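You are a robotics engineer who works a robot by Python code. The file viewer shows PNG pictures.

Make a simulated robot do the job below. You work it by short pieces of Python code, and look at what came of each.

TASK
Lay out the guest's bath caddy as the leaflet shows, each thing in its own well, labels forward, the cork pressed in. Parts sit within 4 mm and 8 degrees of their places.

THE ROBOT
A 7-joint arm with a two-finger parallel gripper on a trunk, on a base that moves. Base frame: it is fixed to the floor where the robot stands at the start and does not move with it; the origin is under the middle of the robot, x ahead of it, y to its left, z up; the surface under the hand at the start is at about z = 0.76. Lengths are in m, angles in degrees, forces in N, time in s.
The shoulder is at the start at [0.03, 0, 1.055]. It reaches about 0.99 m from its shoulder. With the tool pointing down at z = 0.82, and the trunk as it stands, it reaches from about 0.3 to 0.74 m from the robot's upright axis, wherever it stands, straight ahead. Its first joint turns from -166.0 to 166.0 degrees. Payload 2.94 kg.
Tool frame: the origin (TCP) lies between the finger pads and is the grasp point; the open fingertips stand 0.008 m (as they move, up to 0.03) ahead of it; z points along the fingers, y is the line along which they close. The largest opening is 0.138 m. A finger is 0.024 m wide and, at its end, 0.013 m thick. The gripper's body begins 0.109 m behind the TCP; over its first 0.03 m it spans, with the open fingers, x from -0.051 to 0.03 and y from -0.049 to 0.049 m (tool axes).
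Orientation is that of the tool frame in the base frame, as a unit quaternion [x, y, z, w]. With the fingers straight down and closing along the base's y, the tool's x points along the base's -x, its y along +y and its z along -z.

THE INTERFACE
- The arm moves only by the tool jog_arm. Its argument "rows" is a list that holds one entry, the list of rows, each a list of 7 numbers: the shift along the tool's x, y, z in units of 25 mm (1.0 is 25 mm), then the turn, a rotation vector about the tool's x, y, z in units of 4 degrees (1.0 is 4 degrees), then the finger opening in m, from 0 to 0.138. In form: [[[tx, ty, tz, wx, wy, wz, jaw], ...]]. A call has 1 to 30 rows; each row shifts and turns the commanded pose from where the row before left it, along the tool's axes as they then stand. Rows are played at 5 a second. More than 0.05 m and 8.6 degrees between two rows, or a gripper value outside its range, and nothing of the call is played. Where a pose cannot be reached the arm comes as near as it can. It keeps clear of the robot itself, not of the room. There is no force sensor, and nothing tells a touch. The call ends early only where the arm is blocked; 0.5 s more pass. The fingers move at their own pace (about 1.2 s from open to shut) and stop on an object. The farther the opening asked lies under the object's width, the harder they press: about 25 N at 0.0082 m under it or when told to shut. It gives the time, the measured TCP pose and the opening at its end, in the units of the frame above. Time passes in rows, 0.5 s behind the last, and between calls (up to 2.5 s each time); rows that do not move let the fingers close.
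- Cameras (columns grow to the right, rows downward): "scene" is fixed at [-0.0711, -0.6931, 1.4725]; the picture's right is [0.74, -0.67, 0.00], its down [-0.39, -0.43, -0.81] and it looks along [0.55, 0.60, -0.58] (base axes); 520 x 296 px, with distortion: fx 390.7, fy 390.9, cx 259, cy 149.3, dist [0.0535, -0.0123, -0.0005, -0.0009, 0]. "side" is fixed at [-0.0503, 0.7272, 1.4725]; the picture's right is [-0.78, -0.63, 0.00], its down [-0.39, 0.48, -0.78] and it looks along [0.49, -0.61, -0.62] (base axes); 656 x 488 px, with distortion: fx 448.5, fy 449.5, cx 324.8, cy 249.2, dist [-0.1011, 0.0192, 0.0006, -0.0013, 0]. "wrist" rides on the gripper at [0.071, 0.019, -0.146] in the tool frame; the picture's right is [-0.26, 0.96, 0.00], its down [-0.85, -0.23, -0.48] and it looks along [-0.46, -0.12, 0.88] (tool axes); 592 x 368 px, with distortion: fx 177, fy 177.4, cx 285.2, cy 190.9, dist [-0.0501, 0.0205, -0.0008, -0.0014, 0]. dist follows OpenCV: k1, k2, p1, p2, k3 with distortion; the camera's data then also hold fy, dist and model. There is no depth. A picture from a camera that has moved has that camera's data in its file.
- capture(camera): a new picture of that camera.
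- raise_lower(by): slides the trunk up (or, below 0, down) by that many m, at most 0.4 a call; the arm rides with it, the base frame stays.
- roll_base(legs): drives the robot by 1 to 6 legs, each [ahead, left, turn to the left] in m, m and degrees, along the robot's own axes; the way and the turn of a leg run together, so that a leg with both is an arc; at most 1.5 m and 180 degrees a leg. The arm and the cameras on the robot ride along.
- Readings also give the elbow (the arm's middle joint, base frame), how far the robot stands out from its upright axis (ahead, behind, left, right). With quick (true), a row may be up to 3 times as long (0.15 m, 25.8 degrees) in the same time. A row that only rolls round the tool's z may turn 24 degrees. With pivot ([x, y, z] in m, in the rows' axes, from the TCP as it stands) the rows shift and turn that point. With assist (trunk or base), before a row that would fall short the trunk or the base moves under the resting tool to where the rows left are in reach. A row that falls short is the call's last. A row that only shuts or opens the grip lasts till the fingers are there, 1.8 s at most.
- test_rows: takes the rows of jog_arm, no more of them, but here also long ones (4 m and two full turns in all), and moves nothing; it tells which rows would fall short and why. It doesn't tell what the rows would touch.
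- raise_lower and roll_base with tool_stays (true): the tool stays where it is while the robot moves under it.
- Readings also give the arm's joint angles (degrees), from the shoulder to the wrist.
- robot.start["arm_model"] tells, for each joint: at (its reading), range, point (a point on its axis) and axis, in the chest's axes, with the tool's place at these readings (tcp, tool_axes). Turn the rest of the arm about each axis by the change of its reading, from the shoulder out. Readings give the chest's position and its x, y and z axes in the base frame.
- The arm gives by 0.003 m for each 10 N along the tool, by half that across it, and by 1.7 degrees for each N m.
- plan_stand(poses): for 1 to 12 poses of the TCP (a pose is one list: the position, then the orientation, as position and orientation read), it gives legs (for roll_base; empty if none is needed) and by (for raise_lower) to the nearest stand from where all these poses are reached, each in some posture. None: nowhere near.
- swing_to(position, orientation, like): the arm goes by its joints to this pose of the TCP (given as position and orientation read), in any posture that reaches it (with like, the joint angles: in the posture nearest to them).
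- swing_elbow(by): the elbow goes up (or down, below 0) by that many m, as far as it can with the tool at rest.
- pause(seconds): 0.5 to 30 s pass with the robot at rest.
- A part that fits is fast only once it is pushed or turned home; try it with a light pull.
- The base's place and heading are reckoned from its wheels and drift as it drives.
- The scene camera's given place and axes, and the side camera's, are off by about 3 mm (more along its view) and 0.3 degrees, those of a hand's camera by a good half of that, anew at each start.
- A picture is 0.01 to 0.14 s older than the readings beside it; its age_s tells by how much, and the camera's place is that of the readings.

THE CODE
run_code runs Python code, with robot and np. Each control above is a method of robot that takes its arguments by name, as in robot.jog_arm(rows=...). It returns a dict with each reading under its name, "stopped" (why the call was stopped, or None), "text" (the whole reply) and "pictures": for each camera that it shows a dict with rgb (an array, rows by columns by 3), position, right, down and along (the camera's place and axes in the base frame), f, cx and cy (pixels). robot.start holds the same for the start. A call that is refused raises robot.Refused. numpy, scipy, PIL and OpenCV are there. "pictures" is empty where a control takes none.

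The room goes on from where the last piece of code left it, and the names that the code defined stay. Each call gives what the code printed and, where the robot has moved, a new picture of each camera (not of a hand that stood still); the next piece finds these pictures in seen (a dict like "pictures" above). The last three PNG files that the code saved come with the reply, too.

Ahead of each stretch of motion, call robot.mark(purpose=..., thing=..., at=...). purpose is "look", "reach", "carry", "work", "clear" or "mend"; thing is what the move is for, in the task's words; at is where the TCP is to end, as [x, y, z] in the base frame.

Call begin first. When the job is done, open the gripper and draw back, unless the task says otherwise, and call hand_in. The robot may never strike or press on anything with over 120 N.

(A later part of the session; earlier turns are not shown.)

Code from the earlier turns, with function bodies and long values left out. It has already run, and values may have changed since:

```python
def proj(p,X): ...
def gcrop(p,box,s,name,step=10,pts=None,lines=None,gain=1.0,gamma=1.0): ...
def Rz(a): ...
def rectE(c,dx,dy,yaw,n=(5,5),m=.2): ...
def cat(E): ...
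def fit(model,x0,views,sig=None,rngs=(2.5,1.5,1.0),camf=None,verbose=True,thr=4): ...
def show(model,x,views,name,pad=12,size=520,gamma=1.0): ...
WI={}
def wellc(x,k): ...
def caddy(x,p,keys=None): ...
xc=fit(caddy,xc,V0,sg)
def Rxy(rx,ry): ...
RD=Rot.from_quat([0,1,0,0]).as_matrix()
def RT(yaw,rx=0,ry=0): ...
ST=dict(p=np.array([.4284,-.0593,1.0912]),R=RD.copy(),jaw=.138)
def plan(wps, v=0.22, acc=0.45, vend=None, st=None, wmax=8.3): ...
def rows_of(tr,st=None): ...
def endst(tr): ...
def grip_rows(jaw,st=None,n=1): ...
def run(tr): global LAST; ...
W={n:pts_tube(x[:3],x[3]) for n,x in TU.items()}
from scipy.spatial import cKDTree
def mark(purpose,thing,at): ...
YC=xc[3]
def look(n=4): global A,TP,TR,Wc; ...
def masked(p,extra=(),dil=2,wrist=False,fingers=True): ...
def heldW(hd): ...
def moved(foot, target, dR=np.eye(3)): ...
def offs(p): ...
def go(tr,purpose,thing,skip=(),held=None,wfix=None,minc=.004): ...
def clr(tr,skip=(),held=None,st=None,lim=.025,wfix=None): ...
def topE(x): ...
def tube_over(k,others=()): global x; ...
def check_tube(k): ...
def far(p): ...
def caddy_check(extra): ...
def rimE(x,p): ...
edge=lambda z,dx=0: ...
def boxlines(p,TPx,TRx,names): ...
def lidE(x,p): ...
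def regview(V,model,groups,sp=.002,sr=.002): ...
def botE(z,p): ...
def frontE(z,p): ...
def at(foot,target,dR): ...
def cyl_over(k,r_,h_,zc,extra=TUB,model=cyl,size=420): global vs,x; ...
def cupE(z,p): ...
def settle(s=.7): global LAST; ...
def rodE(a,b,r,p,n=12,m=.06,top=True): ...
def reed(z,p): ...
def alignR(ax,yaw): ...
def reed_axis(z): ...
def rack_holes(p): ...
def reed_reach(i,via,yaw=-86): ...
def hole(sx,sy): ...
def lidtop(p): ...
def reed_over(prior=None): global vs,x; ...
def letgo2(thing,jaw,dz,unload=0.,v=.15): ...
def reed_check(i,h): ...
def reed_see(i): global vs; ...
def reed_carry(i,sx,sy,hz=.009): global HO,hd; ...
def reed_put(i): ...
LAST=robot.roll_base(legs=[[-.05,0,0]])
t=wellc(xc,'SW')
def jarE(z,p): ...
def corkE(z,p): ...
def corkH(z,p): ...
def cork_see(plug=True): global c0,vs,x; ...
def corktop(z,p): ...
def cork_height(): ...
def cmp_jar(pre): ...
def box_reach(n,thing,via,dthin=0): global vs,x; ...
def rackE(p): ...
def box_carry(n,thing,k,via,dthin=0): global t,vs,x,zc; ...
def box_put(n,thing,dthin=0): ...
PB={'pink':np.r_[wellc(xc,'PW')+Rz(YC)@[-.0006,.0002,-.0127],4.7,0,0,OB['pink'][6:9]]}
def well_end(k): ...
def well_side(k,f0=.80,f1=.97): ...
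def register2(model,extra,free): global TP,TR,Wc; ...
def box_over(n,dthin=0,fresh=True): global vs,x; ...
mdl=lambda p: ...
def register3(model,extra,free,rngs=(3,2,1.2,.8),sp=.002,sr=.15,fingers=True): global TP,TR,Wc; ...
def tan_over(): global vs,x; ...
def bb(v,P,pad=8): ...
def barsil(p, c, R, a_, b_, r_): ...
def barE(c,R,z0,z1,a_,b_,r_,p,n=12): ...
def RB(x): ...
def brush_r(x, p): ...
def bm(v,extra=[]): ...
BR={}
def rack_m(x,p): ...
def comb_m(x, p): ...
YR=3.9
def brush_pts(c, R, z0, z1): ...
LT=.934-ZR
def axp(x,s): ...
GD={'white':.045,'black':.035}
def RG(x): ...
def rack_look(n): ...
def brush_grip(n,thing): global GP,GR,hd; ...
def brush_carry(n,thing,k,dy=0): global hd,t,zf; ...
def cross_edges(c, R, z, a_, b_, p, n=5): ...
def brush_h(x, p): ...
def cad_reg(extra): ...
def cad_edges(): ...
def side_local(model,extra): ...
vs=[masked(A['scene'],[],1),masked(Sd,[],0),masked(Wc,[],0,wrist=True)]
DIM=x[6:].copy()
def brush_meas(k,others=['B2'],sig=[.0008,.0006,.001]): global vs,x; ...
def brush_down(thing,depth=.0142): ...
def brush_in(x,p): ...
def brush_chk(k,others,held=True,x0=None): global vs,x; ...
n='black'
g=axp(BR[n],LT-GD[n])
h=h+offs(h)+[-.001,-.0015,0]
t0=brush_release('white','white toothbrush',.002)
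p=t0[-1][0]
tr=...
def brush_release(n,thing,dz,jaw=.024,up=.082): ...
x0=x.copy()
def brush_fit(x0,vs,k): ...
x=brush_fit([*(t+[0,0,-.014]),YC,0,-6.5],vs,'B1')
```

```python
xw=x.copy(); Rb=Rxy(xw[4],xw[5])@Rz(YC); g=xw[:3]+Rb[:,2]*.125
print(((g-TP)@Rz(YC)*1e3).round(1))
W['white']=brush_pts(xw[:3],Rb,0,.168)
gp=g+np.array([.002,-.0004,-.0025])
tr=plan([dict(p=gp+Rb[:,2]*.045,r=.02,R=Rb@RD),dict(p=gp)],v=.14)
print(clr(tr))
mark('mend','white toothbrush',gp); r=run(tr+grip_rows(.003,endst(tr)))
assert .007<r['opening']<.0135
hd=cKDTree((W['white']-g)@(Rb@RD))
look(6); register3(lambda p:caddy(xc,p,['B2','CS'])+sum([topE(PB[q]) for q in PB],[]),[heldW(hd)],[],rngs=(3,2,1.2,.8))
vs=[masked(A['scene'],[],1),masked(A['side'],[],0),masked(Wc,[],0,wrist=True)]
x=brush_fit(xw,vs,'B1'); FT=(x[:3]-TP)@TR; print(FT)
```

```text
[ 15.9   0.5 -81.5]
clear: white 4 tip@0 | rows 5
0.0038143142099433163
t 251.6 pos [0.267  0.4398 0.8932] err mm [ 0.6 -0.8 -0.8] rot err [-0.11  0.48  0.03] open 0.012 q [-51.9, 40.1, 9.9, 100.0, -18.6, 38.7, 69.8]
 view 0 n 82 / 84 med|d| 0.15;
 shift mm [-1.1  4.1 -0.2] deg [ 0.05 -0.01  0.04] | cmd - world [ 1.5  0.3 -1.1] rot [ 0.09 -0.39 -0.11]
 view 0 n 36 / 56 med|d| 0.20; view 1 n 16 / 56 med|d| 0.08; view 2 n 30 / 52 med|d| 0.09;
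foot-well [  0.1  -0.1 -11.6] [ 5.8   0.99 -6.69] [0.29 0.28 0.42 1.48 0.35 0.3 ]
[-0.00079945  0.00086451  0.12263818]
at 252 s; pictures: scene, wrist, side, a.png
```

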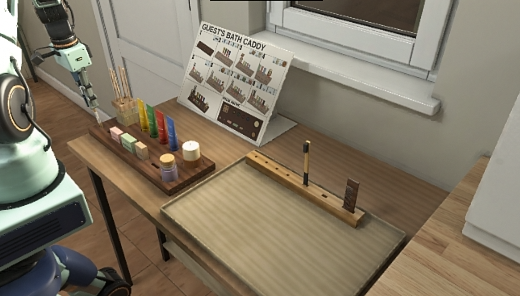

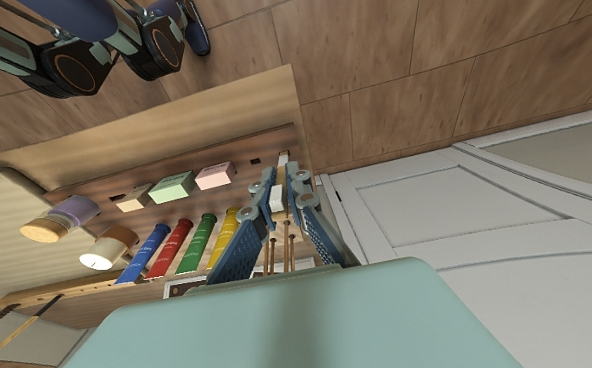

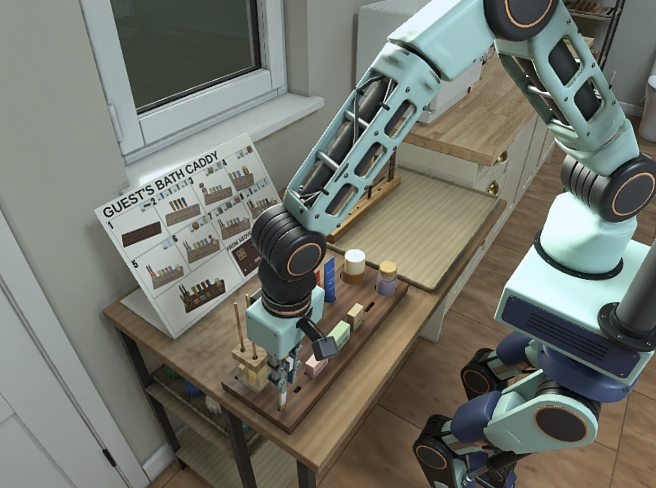

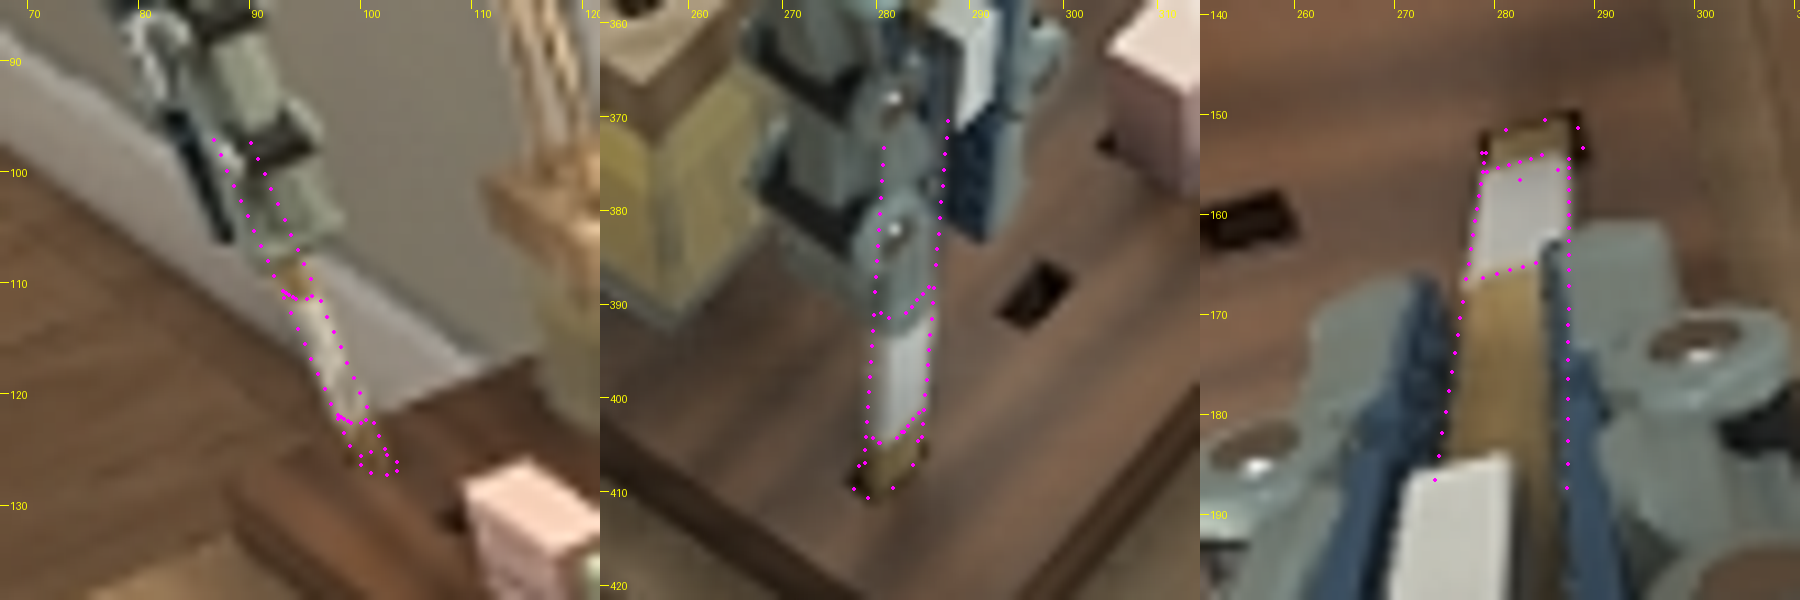

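```python
Rb=Rxy(.5,-6.55); a0=x[:3]+Rb[:,2]*.012; dR=Rb.T
pa,Ra=moved(a0,a0+[0,0,.003]); pb,Rb_=moved(a0,t+Rz(YC)@[-.0025,0,.0045],dR); pc,_=moved(a0,t+Rz(YC)@[-.0027,0,-.0018],dR)
tr=plan([dict(p=pa,R=Ra,r=.002),dict(p=pb,R=Rb_,r=.003),dict(p=pc)],v=.04,acc=.2)
print(clr(tr,skip=['white'],wfix=.012)); mark('mend','white toothbrush',pc); run(tr)
brush_chk('B1',['B2']); print('foot in tool',((x[:3]-TP)@TR*1e3).round(1))
gcrop(Wc,(270,142,296,160),30,'b.png',pts=proj(Wc,cat(rectE(t,xc[WI['B1']+2],xc[WI['B1']+3],xc[3],n=(6,10),m=.01))[0]))
```

```text
clear:  | rows 3
0.025
t 252.6 pos [0.2775 0.4422 0.8931] err mm [-0.   0.6  0.5] rot err [0.06 0.34 0.13] open 0.012 q [-45.4, 43.4, 14.3, 93.9, -13.6, 44.9, 61.8]
 view 0 n 84 / 84 med|d| 0.18;
 shift mm [-0.6  3.3  1.3] deg [ 0.01  0.   -0.03] | cmd - world [ 1.3 -0.1 -3.2] rot [-0.03 -0.33 -0.17]
 view 0 n 34 / 56 med|d| 0.18; view 1 n 30 / 56 med|d| 0.14; view 2 n 30 / 52 med|d| 0.10;
foot-well [ -1.1  -0.  -11.8] [ 5.73  0.17 -1.11] expected [ -2.3   0.6 -11.7] [0.27 0.24 0.38]
foot in tool [ -2.    0.2 122.8]
at 253 s; pictures: scene, wrist, side, a.png, b.png
```

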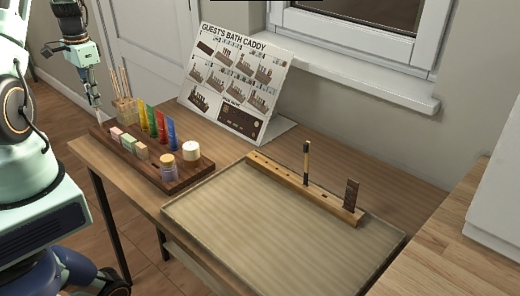

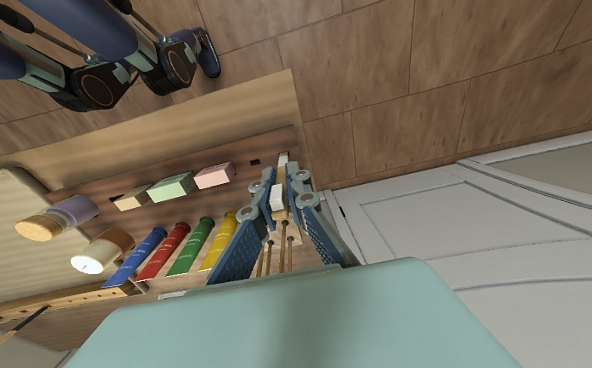

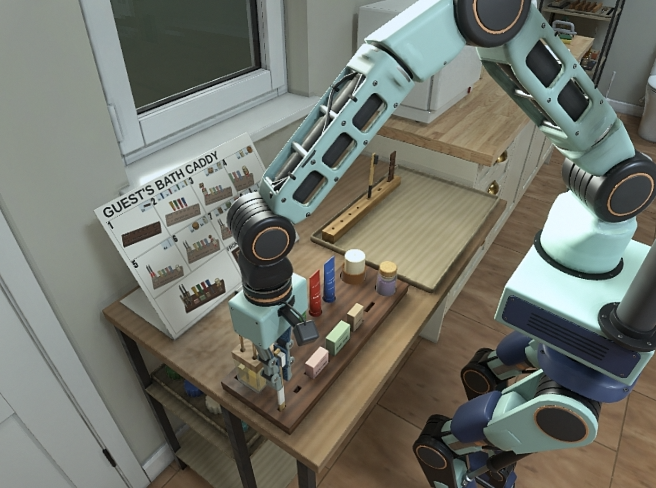

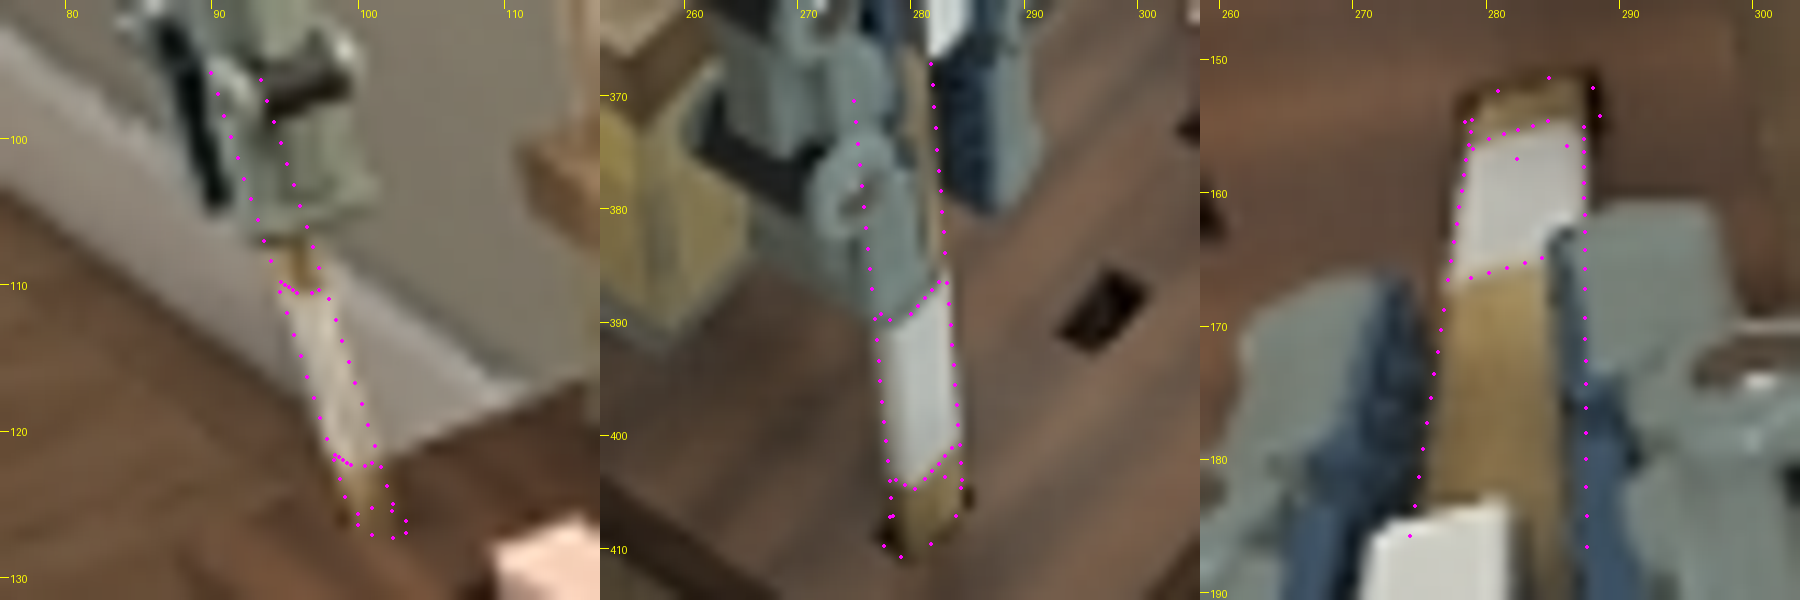

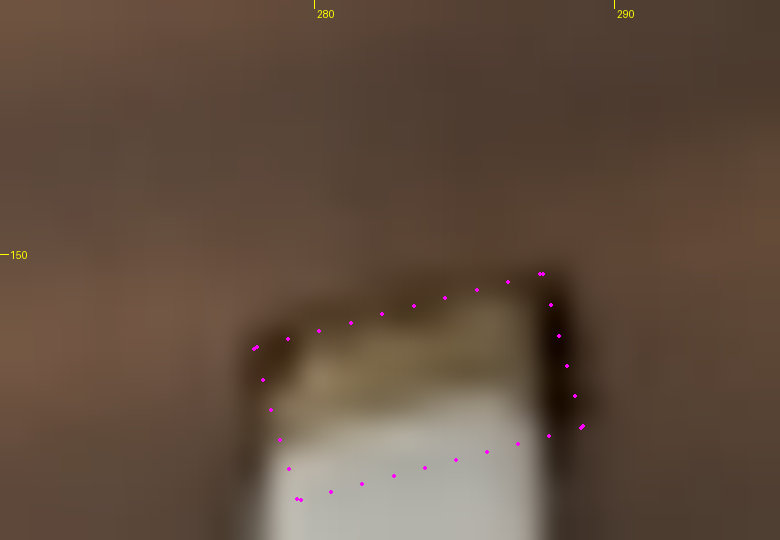

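```python
x0=x.copy()
brush_release('white','white toothbrush',.0006,up=.084)
look(6); register3(lambda p:caddy(xc,p,['B2','CS'])+sum([topE(PB[q]) for q in PB],[]),[],[],rngs=(3,2,1.2,.8))
vs=[masked(A['scene'],[],1),masked(A['side'],[],0),masked(Wc,[],0,wrist=True)]
x0[5]=-2; x=brush_fit(x0,vs,'B1')
```

```text
t 254.7 pos [0.2485 0.4387 0.9758] err mm [ 0.9 -0.8 -0.2] rot err [0.06 0.34 0.13] open 0.024 q [-46.2, 33.2, 16.3, 96.3, -10.8, 52.6, 62.7]
 view 0 n 81 / 84 med|d| 0.15;
 shift mm [-0.8  3.9  0.8] deg [ 0.12 -0.01 -0.02] | cmd - world [ 1.3  0.  -2.8] rot [-0.11 -0.35 -0.16]
 view 0 n 54 / 56 med|d| 0.18; view 1 n 45 / 56 med|d| 0.16; view 2 n 34 / 52 med|d| 0.12;
foot-well [ -1.2  -0.3 -11.9] [ 6.62 -0.28 -0.73] [0.26 0.23 0.34 1.3  0.18 0.2 ]
at 255 s; pictures: scene, wrist, side, a.png
```

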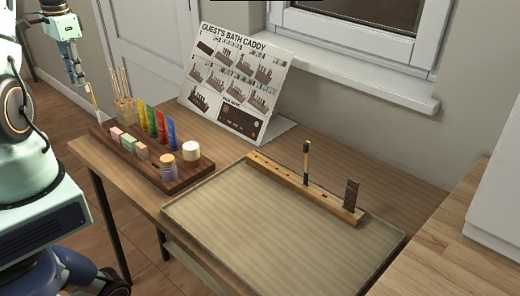

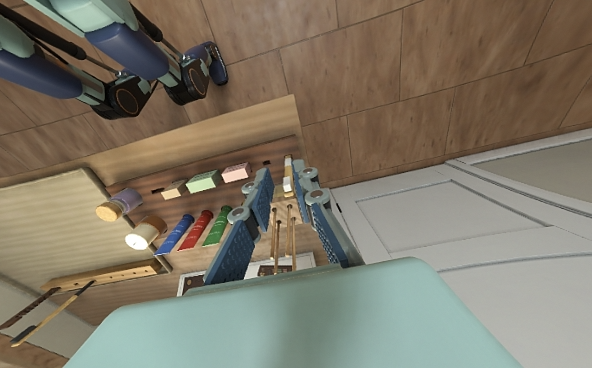

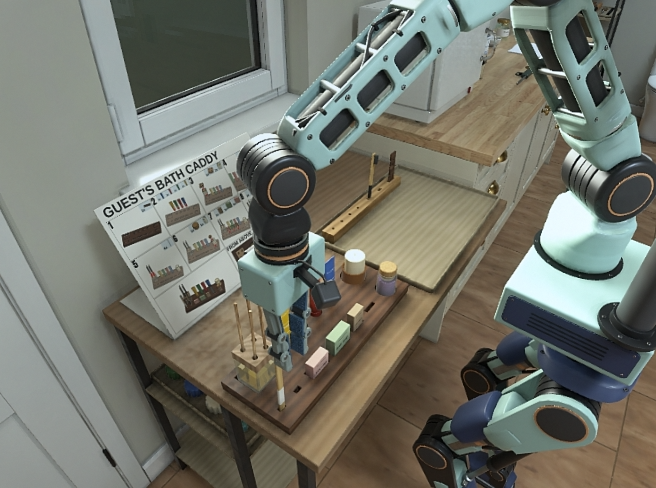

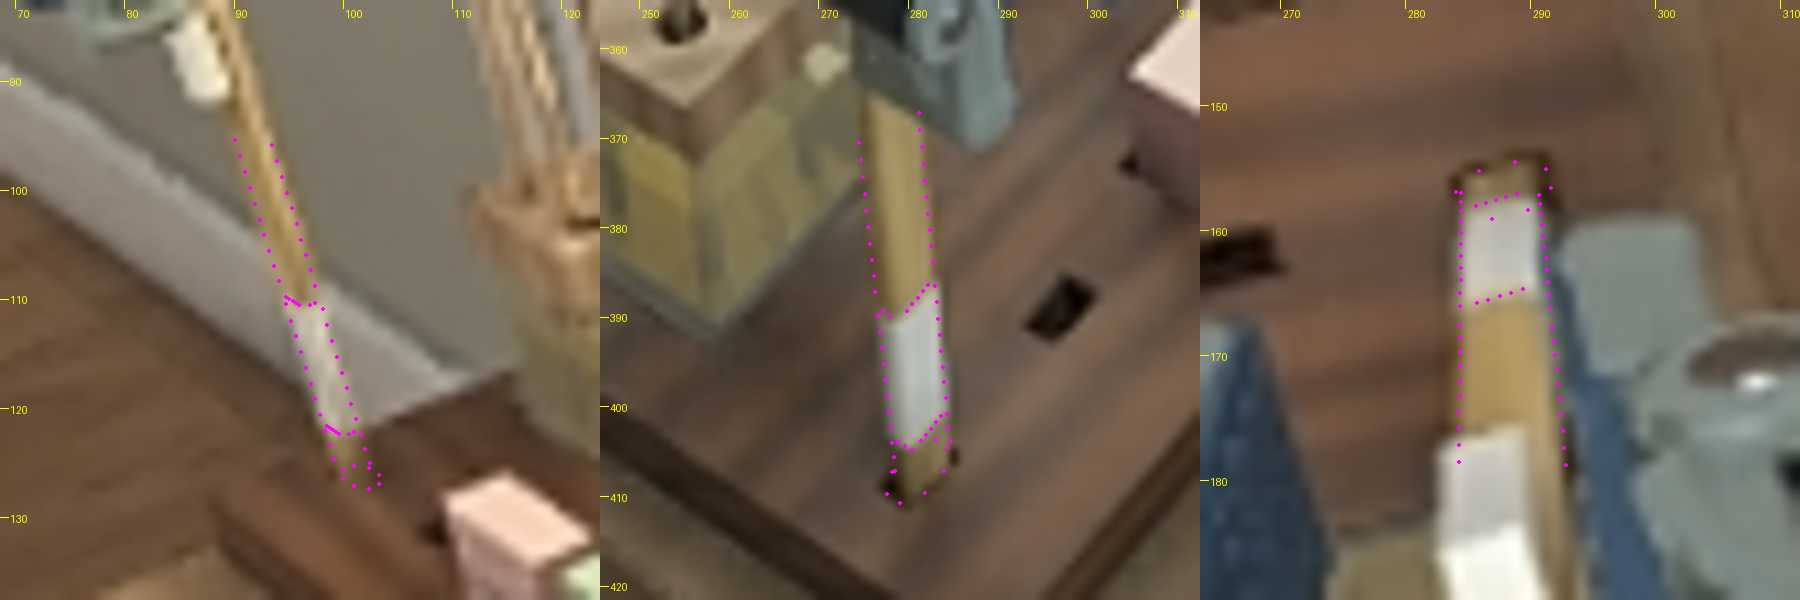

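```python
XW=x.copy(); W['white']=brush_pts(XW[:3],Rxy(XW[4],XW[5])@Rz(YC),0,.168); DONEB=['white']
GD['black']=.028; n='black'; g=axp(BR[n],LT-GD[n]); h=g+Rz(YR)@[-.038,0,.004]; h=h+offs(h)+[-.001,-.0015,0]; p=ST['p']
tr=plan([dict(p=[.262,.30,.982],r=.08),dict(p=h+[-.085,.035,.025],R=RG(BR[n]),jaw=.030,r=.08),dict(p=h)],v=.235)
go(tr,'reach','black toothbrush')
rack_look('black'); print(TP, (g-TP)@Rz(YR))
```

```text
clear: white 11 tip@0, black 15 mid@17 | rows 18
t 258.6 pos [ 0.4993 -0.204   0.9066] err mm [ 0.4 -1.7 -1.5] rot err [-0.31  0.5   0.22] open 0.0294 q [23.0, 43.0, 1.7, 90.1, -1.0, 45.4, -25.0]
 view 0 n 109 / 160 med|d| 0.13;
 shift mm [-0.   1.7  0.9] deg [0.09 0.08 0.16] | cmd - world [ 0.4  2.5 -0.9] rot [ 0.29 -0.6  -0.43]
[ 0.49847251 -0.20476076  0.90900248] [ 0.03828559  0.00101853 -0.00307942]
at 259 s; pictures: scene, wrist, side, a.png
```

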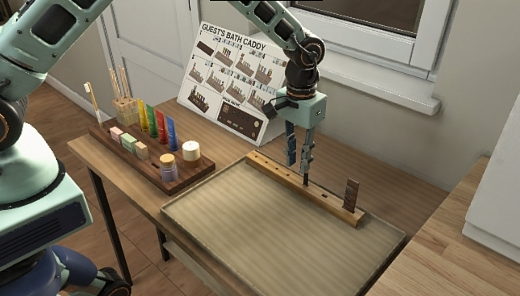

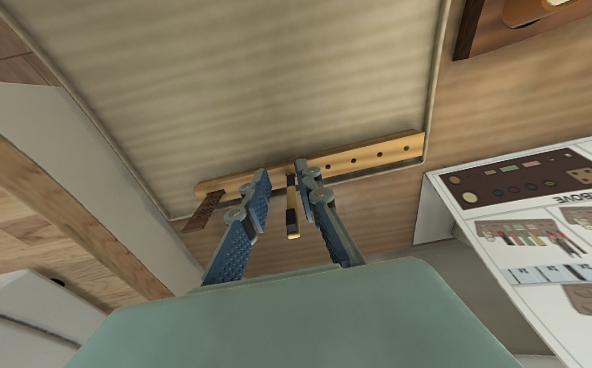

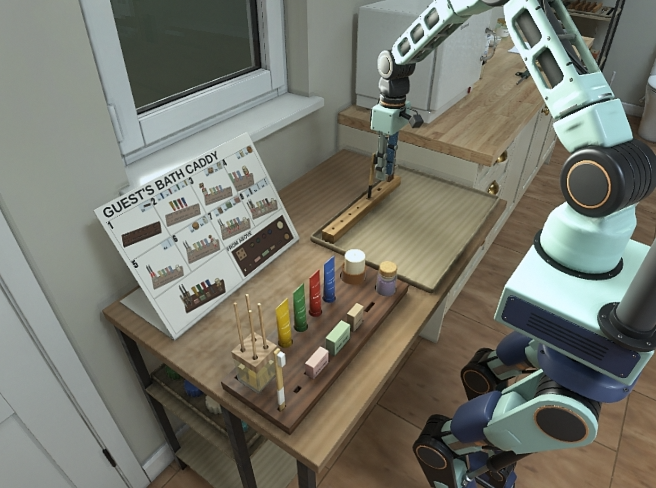

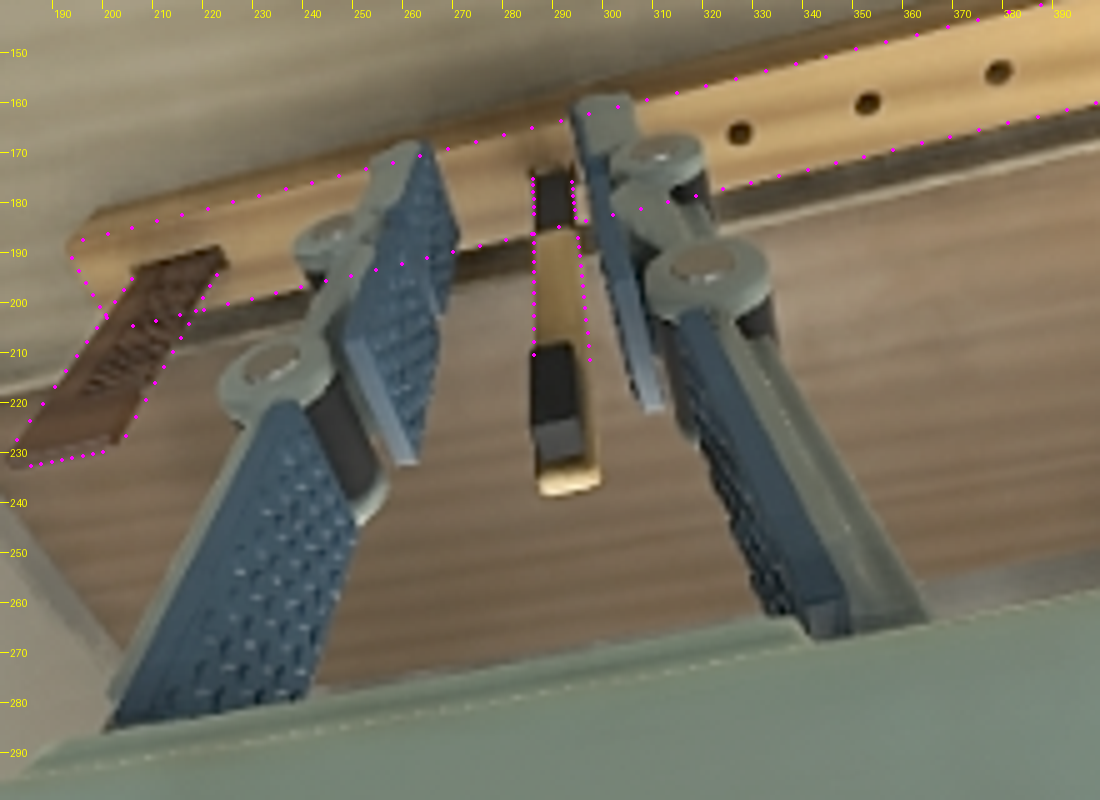

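```python
brush_grip('black','black toothbrush')
```

```text
clear:  | rows 3
t 260.5 pos [ 0.5378 -0.1993  0.9043] err mm [0.6 0.2 0. ] rot err [-0.2   0.38  0.34] open 0.0119 q [21.2, 47.8, 1.7, 81.1, -1.0, 49.5, -23.4]
 view 0 n 115 / 124 med|d| 0.13;
 shift mm [0.4 2.6 0.4] deg [-0.11  0.14 -0.02] | cmd - world [ 0.1  0.2 -2.4] rot [ 0.39 -0.52 -0.31]
grip point - TCP [-0.7 -1.3 -0.8]
at 261 s; pictures: scene, wrist, side, a.png
```

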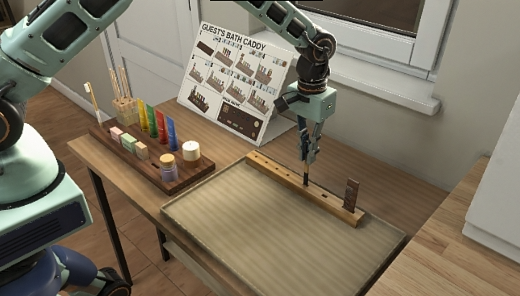

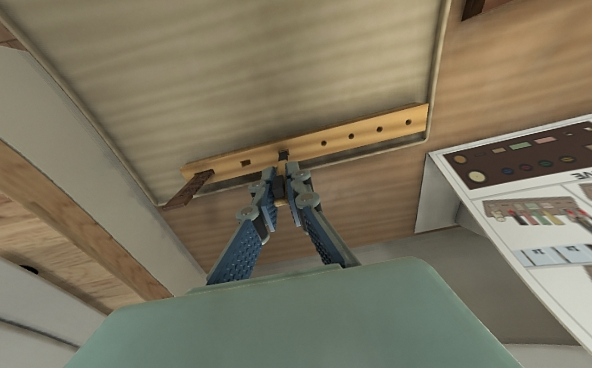

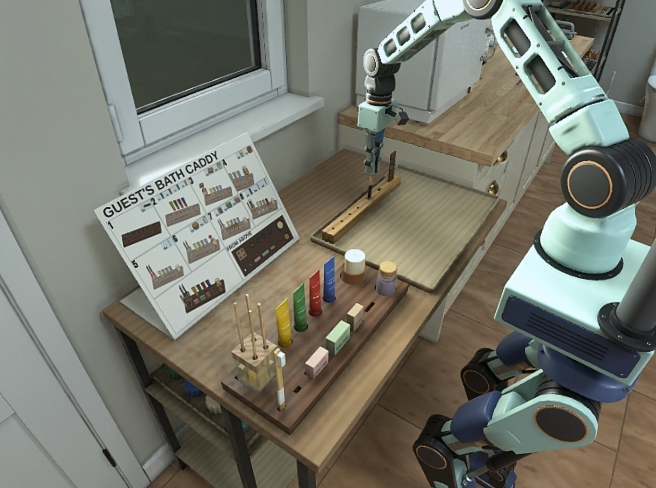

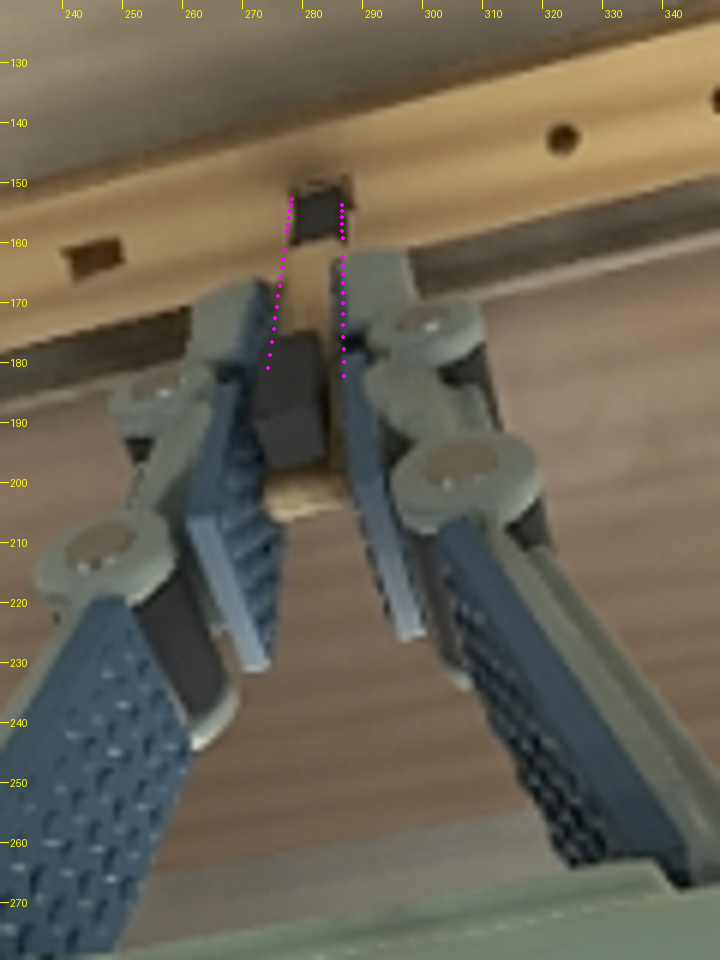

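```python
n='black'; k='B2'; p=ST['p']; ax=RB(BR[n])[:,2]; zf=TP[2]-.7658
t=wellc(xc,k); hov=t+[.0026,-.0005,.009+zf]
tr=plan([dict(p=p+ax*.045,R=ST['R'],r=.012,v=.09),dict(p=p+[-.07,.02,.085],r=.05),dict(p=[.30,.06,1.02+zf-.124],r=.12),dict(p=hov+[-.004,-.014,.075],R=RT(YC-.8),r=.05),dict(p=hov)],v=.235)
go(tr,'carry','black toothbrush',skip=[n,'rack/held'],held=hd,wfix=.012)
FT=np.array([.0004,.0003,zf])
brush_meas('B2',others=[],sig=[.002,.001,.0015]); print('foot in tool',((x[:3]-TP)@TR*1e3).round(1))
```

```text
clear: pink/held 24 @19, white 11 mid@20, caddy/held 12 @20 | rows 21
t 265.1 pos [0.2844 0.3987 0.9341] err mm [ 0.4  2.4 -0.6] rot err [-0.23  0.11  0.37] open 0.0119 q [-35.7, 36.2, 22.1, 101.0, -17.8, 46.5, 63.1]
 view 0 n 73 / 76 med|d| 0.15;
 shift mm [-0.2  2.6  0.7] deg [ 0.14  0.04 -0.09] | cmd - world [ 1.3 -1.2 -1.6] rot [ 0.15 -0.17 -0.28]
 view 0 n 40 / 40 med|d| 0.12;
 side shift [ 0.51 -0.3 ]
 view 0 n 54 / 57 med|d| 0.17; view 1 n 50 / 57 med|d| 0.13; view 2 n 42 / 51 med|d| 0.15;
foot-well [ 1.5  0.7 10.3] [ 4.28  0.03 -0.6 ] [ 5.5 11.5 31.  73.4] expected [ 0.6  0.6 10.6] [0.19 0.21 0.42]
foot in tool [ -0.5   0.4 141.2]
at 265 s; pictures: scene, wrist, side, a.png
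```

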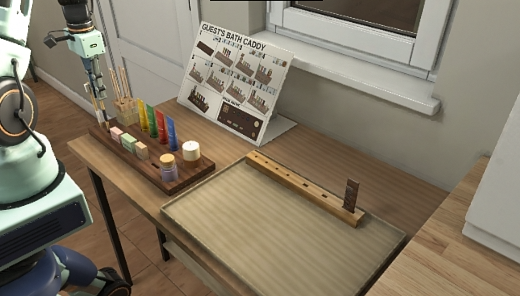

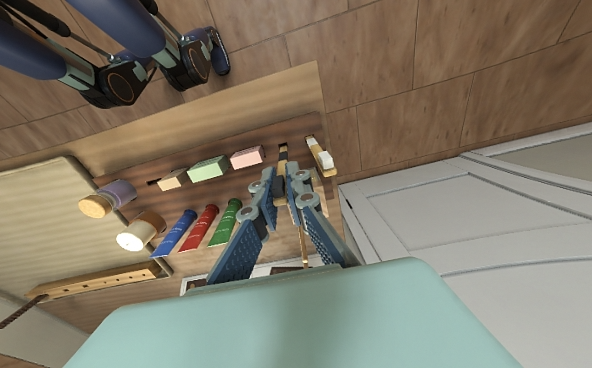

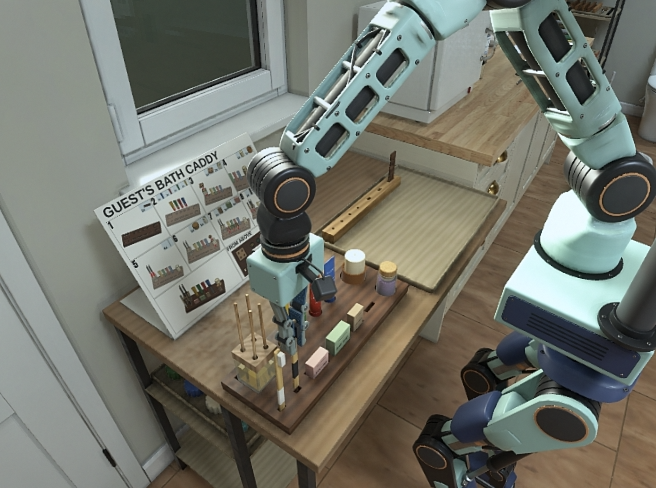

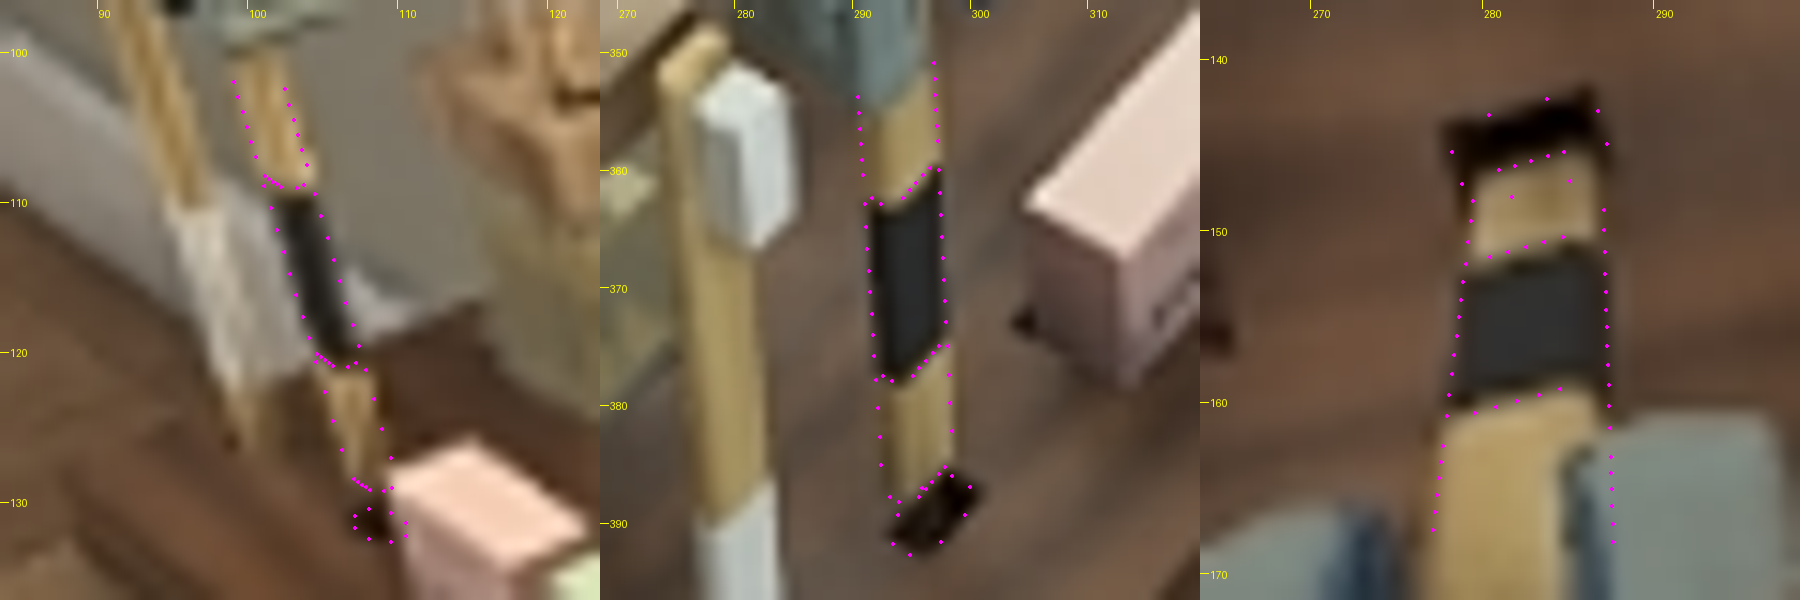

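```python
FT=(x[:3]-TP)@TR; DIM=x[6:].copy()
p1,R1=moved(x[:3],t+Rz(YC)@[.0003,.0012,.0026],Rxy(0,.3)); mark('carry','black toothbrush',p1-[0,0,.016]); run(plan([dict(p=p1,R=R1)],v=.03,acc=.2))
brush_meas('B2',others=[])
```

```text
t 265.9 pos [0.2841 0.3971 0.9253] err mm [ 0.6  0.4 -1.7] rot err [-0.13  0.15  0.14] open 0.0119 q [-35.7, 37.0, 21.8, 101.3, -17.8, 45.5, 63.2]
 view 0 n 74 / 76 med|d| 0.15;
 shift mm [-0.9  3.4  1. ] deg [ 0.06 -0.01 -0.04] | cmd - world [ 1.5 -0.3 -1.1] rot [ 0.08 -0.13 -0.04]
 view 0 n 40 / 40 med|d| 0.12;
 side shift [ 0.51 -0.3 ]
 view 0 n 54 / 57 med|d| 0.16; view 1 n 54 / 57 med|d| 0.15; view 2 n 42 / 51 med|d| 0.18;
foot-well [0.3 0.4 2.6] [ 4.49 -0.   -0.43] [ 5.5 11.5 31.2 73. ] expected [0.1 0.5 2.1] [0.18 0.2  0.37]
at 266 s; pictures: scene, wrist, side, a.png
```

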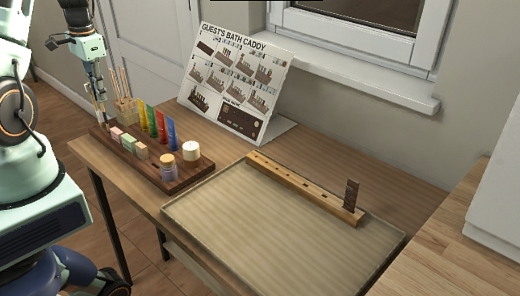

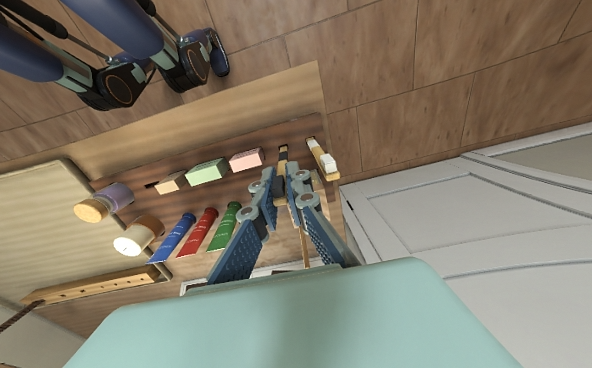

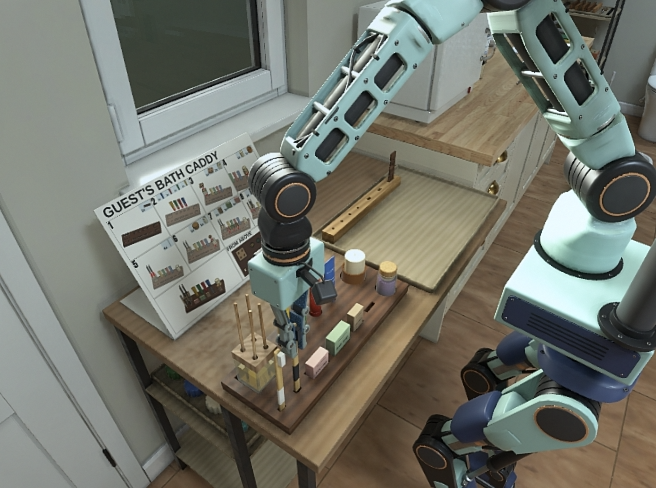

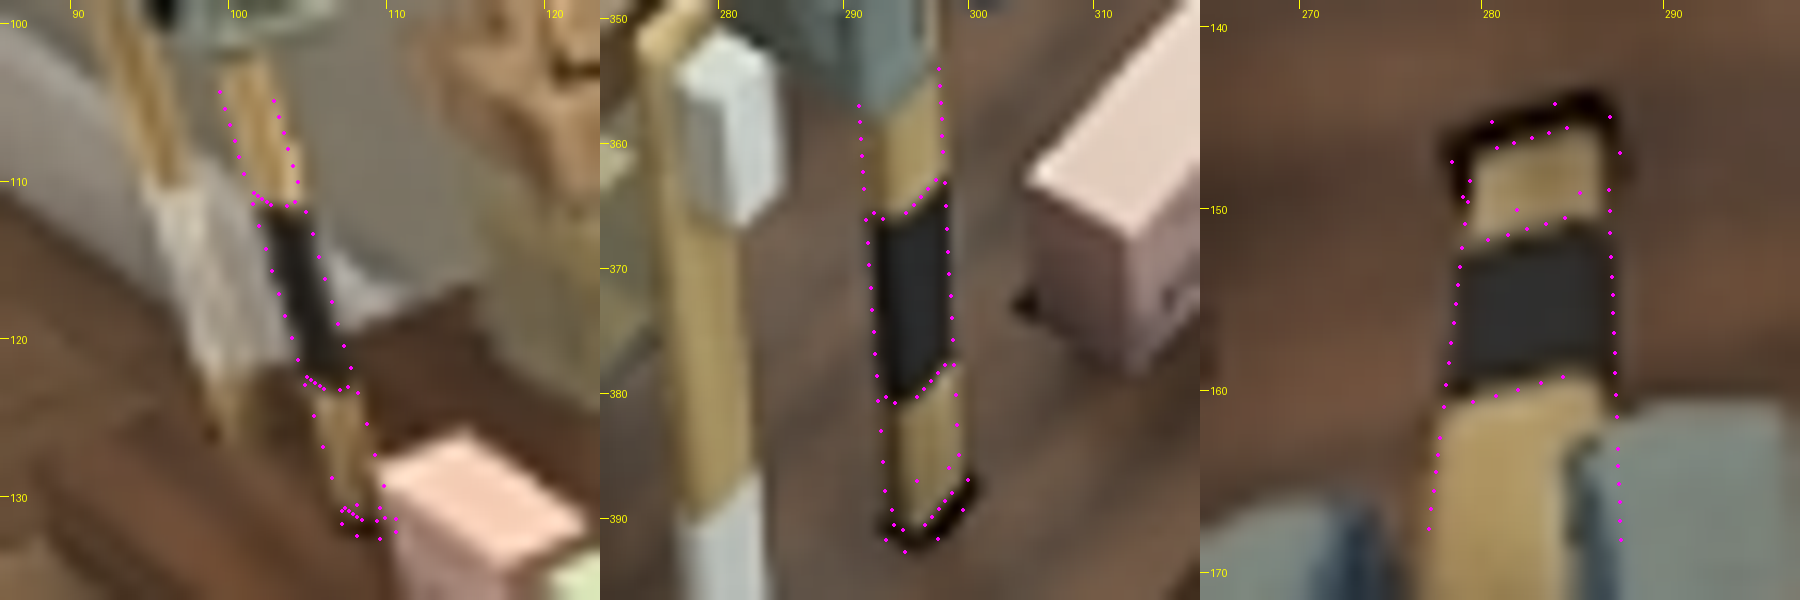

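```python
e0=LAST['position'][2]-ST['p'][2]; Rc=Rz(YC)
P=lambda u,z:moved(x[:3],t+Rc@[u,0,z],Rxy(0,.2))
tr=plan([dict(p=P(0,0.0005)[0],R=P(0,0)[1],r=.001),dict(p=P(-.0002,-.004)[0],r=.001),dict(p=P(-.0024,-.008)[0],r=.001),dict(p=P(-.0025,-.0145)[0])],v=.022,acc=.2)
clr(tr,skip=['black'],wfix=.012); mark('carry','black toothbrush',tr[-1][0]); r=run(tr); print('z lag',round((r['position'][2]-ST['p'][2]-e0)*1e3,1))
brush_chk('B2',[]); print('foot in tool',((x[:3]-TP)@TR*1e3).round(1))
```

```text
clear: white 11 mid@0 | rows 5
t 267.1 pos [0.281  0.3972 0.9108] err mm [-0.2  1.   0.8] rot err [-0.13 -0.05  0.14] open 0.0119 q [-36.5, 38.2, 21.1, 102.0, -18.5, 43.6, 63.9]
z lag 2.6
Traceback (most recent call last):
  File "code120", line 5, in <module>
    brush_chk('B2',[]); print('foot in tool',((x[:3]-TP)@TR*1e3).round(1))
    ~~~~~~~~~^^^^^^^^^
  File "code109", line 13, in brush_chk
    look(6); register3(lambda p:caddy(xc,p,others+['CS'])+sum([topE(PB[q]) for q in PB],[]),ex,[],rngs=(3,2,1.2,.8))
    ~~~~^^^
  File "code22", line 6, in look
    A={c:avg(c,n) for c in cams}; A['scene']=adj(A['scene'],D['scene']); A['side']=adj(A['side'],D['side'])
                                             ~~~^^^^^^^^^^^^^^^^^^^^^^^
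  File "code6", line 16, in adj
    R=Rc(p); q=dict(p); q['position']=np.array(p['position'])+R.T@d[3:6]
TypeError: 'numpy.ndarray' object is not callable
at 267 s; pictures: scene, wrist, side
```

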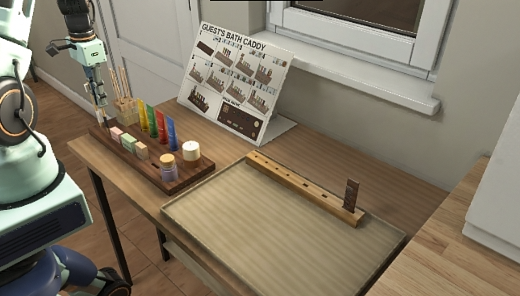

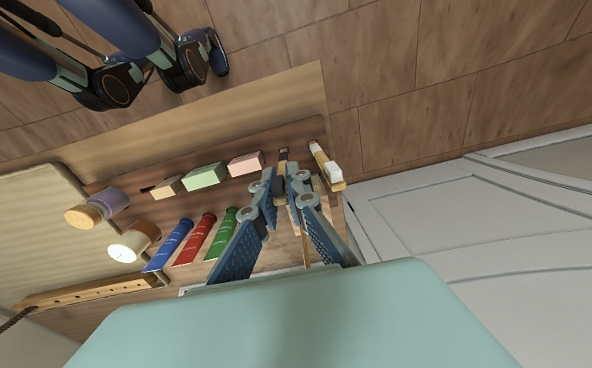

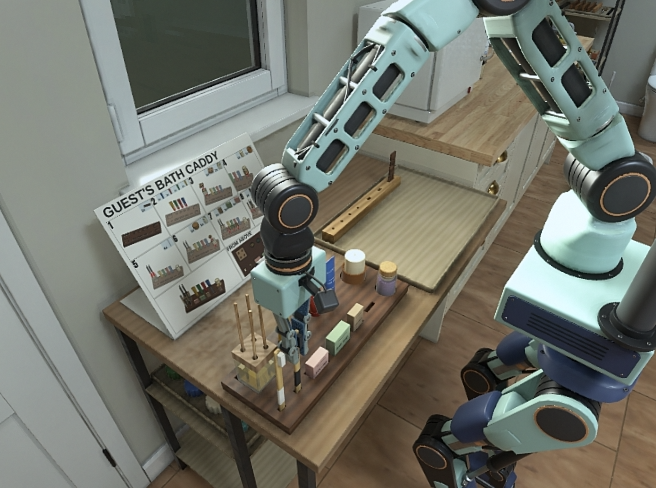

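```python
def Rc(p): return np.array([p['right'],p['down'],p['along']],float)
brush_chk('B2',[]); print('foot in tool',((x[:3]-TP)@TR*1e3).round(1))
```

```text
 view 0 n 75 / 76 med|d| 0.18;
 shift mm [-0.9  2.5  1.4] deg [0.   0.   0.02] | cmd - world [ 1.7 -0.2 -4. ] rot [ 0.13  0.1  -0.12]
 view 0 n 44 / 56 med|d| 0.27; view 1 n 41 / 56 med|d| 0.13; view 2 n 35 / 52 med|d| 0.16;
foot-well [ -0.9  -0.  -12.5] [ 3.3   0.21 -0.86] expected [ -2.3  -0.1 -12.1] [0.27 0.24 0.39]
foot in tool [ -1.9   0.5 141.6]
at 267 s; pictures: a.png
```

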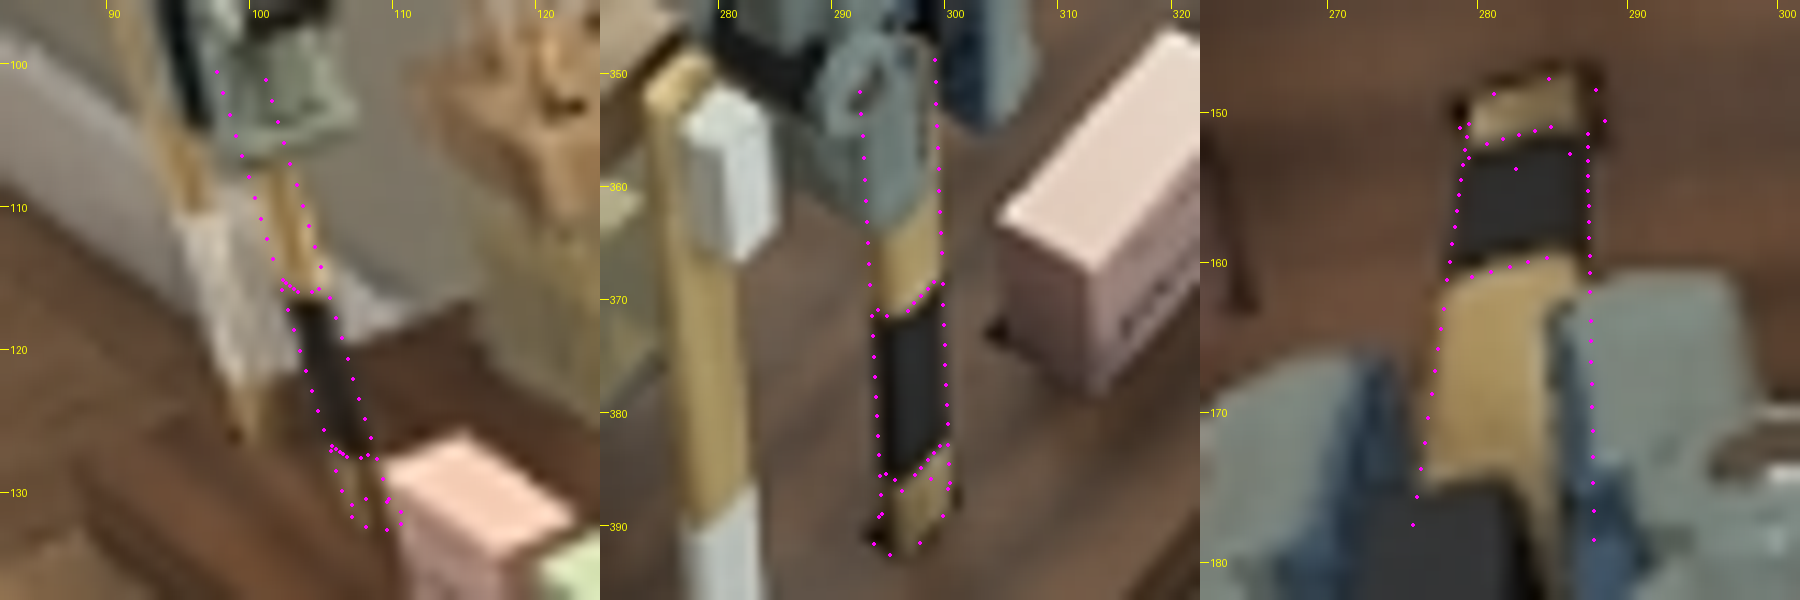

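```python
x0=x.copy()
brush_release('black','black toothbrush',0,jaw=.021,up=.070)
look(6); register3(lambda p:caddy(xc,p,['CS'])+sum([topE(PB[q]) for q in PB],[]),[],[],rngs=(3,2,1.2,.8))
vs=[masked(A['scene'],[],1),masked(A['side'],[],0),masked(Wc,[],0,wrist=True)]
tb=t.copy(); t=wellc(xc,'B1'); XW=brush_fit(XW,vs,'B1'); t=tb
XBk=brush_fit(x0,vs,'B2'); W['black']=brush_pts(XBk[:3],Rxy(XBk[4],XBk[5])@Rz(YC),0,.168); DONEB=['white','black']
```

```text
t 269.0 pos [0.254  0.396  0.9802] err mm [2.7 1.9 0.2] rot err [-0.13 -0.05  0.14] open 0.0209 q [-36.5, 29.3, 23.7, 103.7, -14.6, 50.3, 63.9]
 view 0 n 69 / 76 med|d| 0.14;
 shift mm [-0.3  2.8 -0.1] deg [ 0.11  0.   -0.05] | cmd - world [-1.6 -1.3 -1.9] rot [ 0.08  0.07 -0.02]
 view 0 n 49 / 56 med|d| 0.33; view 1 n 47 / 56 med|d| 0.17; view 2 n 44 / 52 med|d| 0.09;
foot-well [ -1.3  -0.8 -12.9] [ 7.03  0.02 -0.35] [0.25 0.2  0.38 1.36 0.16 0.19]
 view 0 n 55 / 56 med|d| 0.21; view 1 n 46 / 56 med|d| 0.12; view 2 n 35 / 52 med|d| 0.14;
foot-well [ -0.6  -0.3 -12.8] [ 3.3   0.09 -0.89] [0.27 0.26 0.35 1.32 0.21 0.21]
at 269 s; pictures: scene, wrist, side, a.png
```

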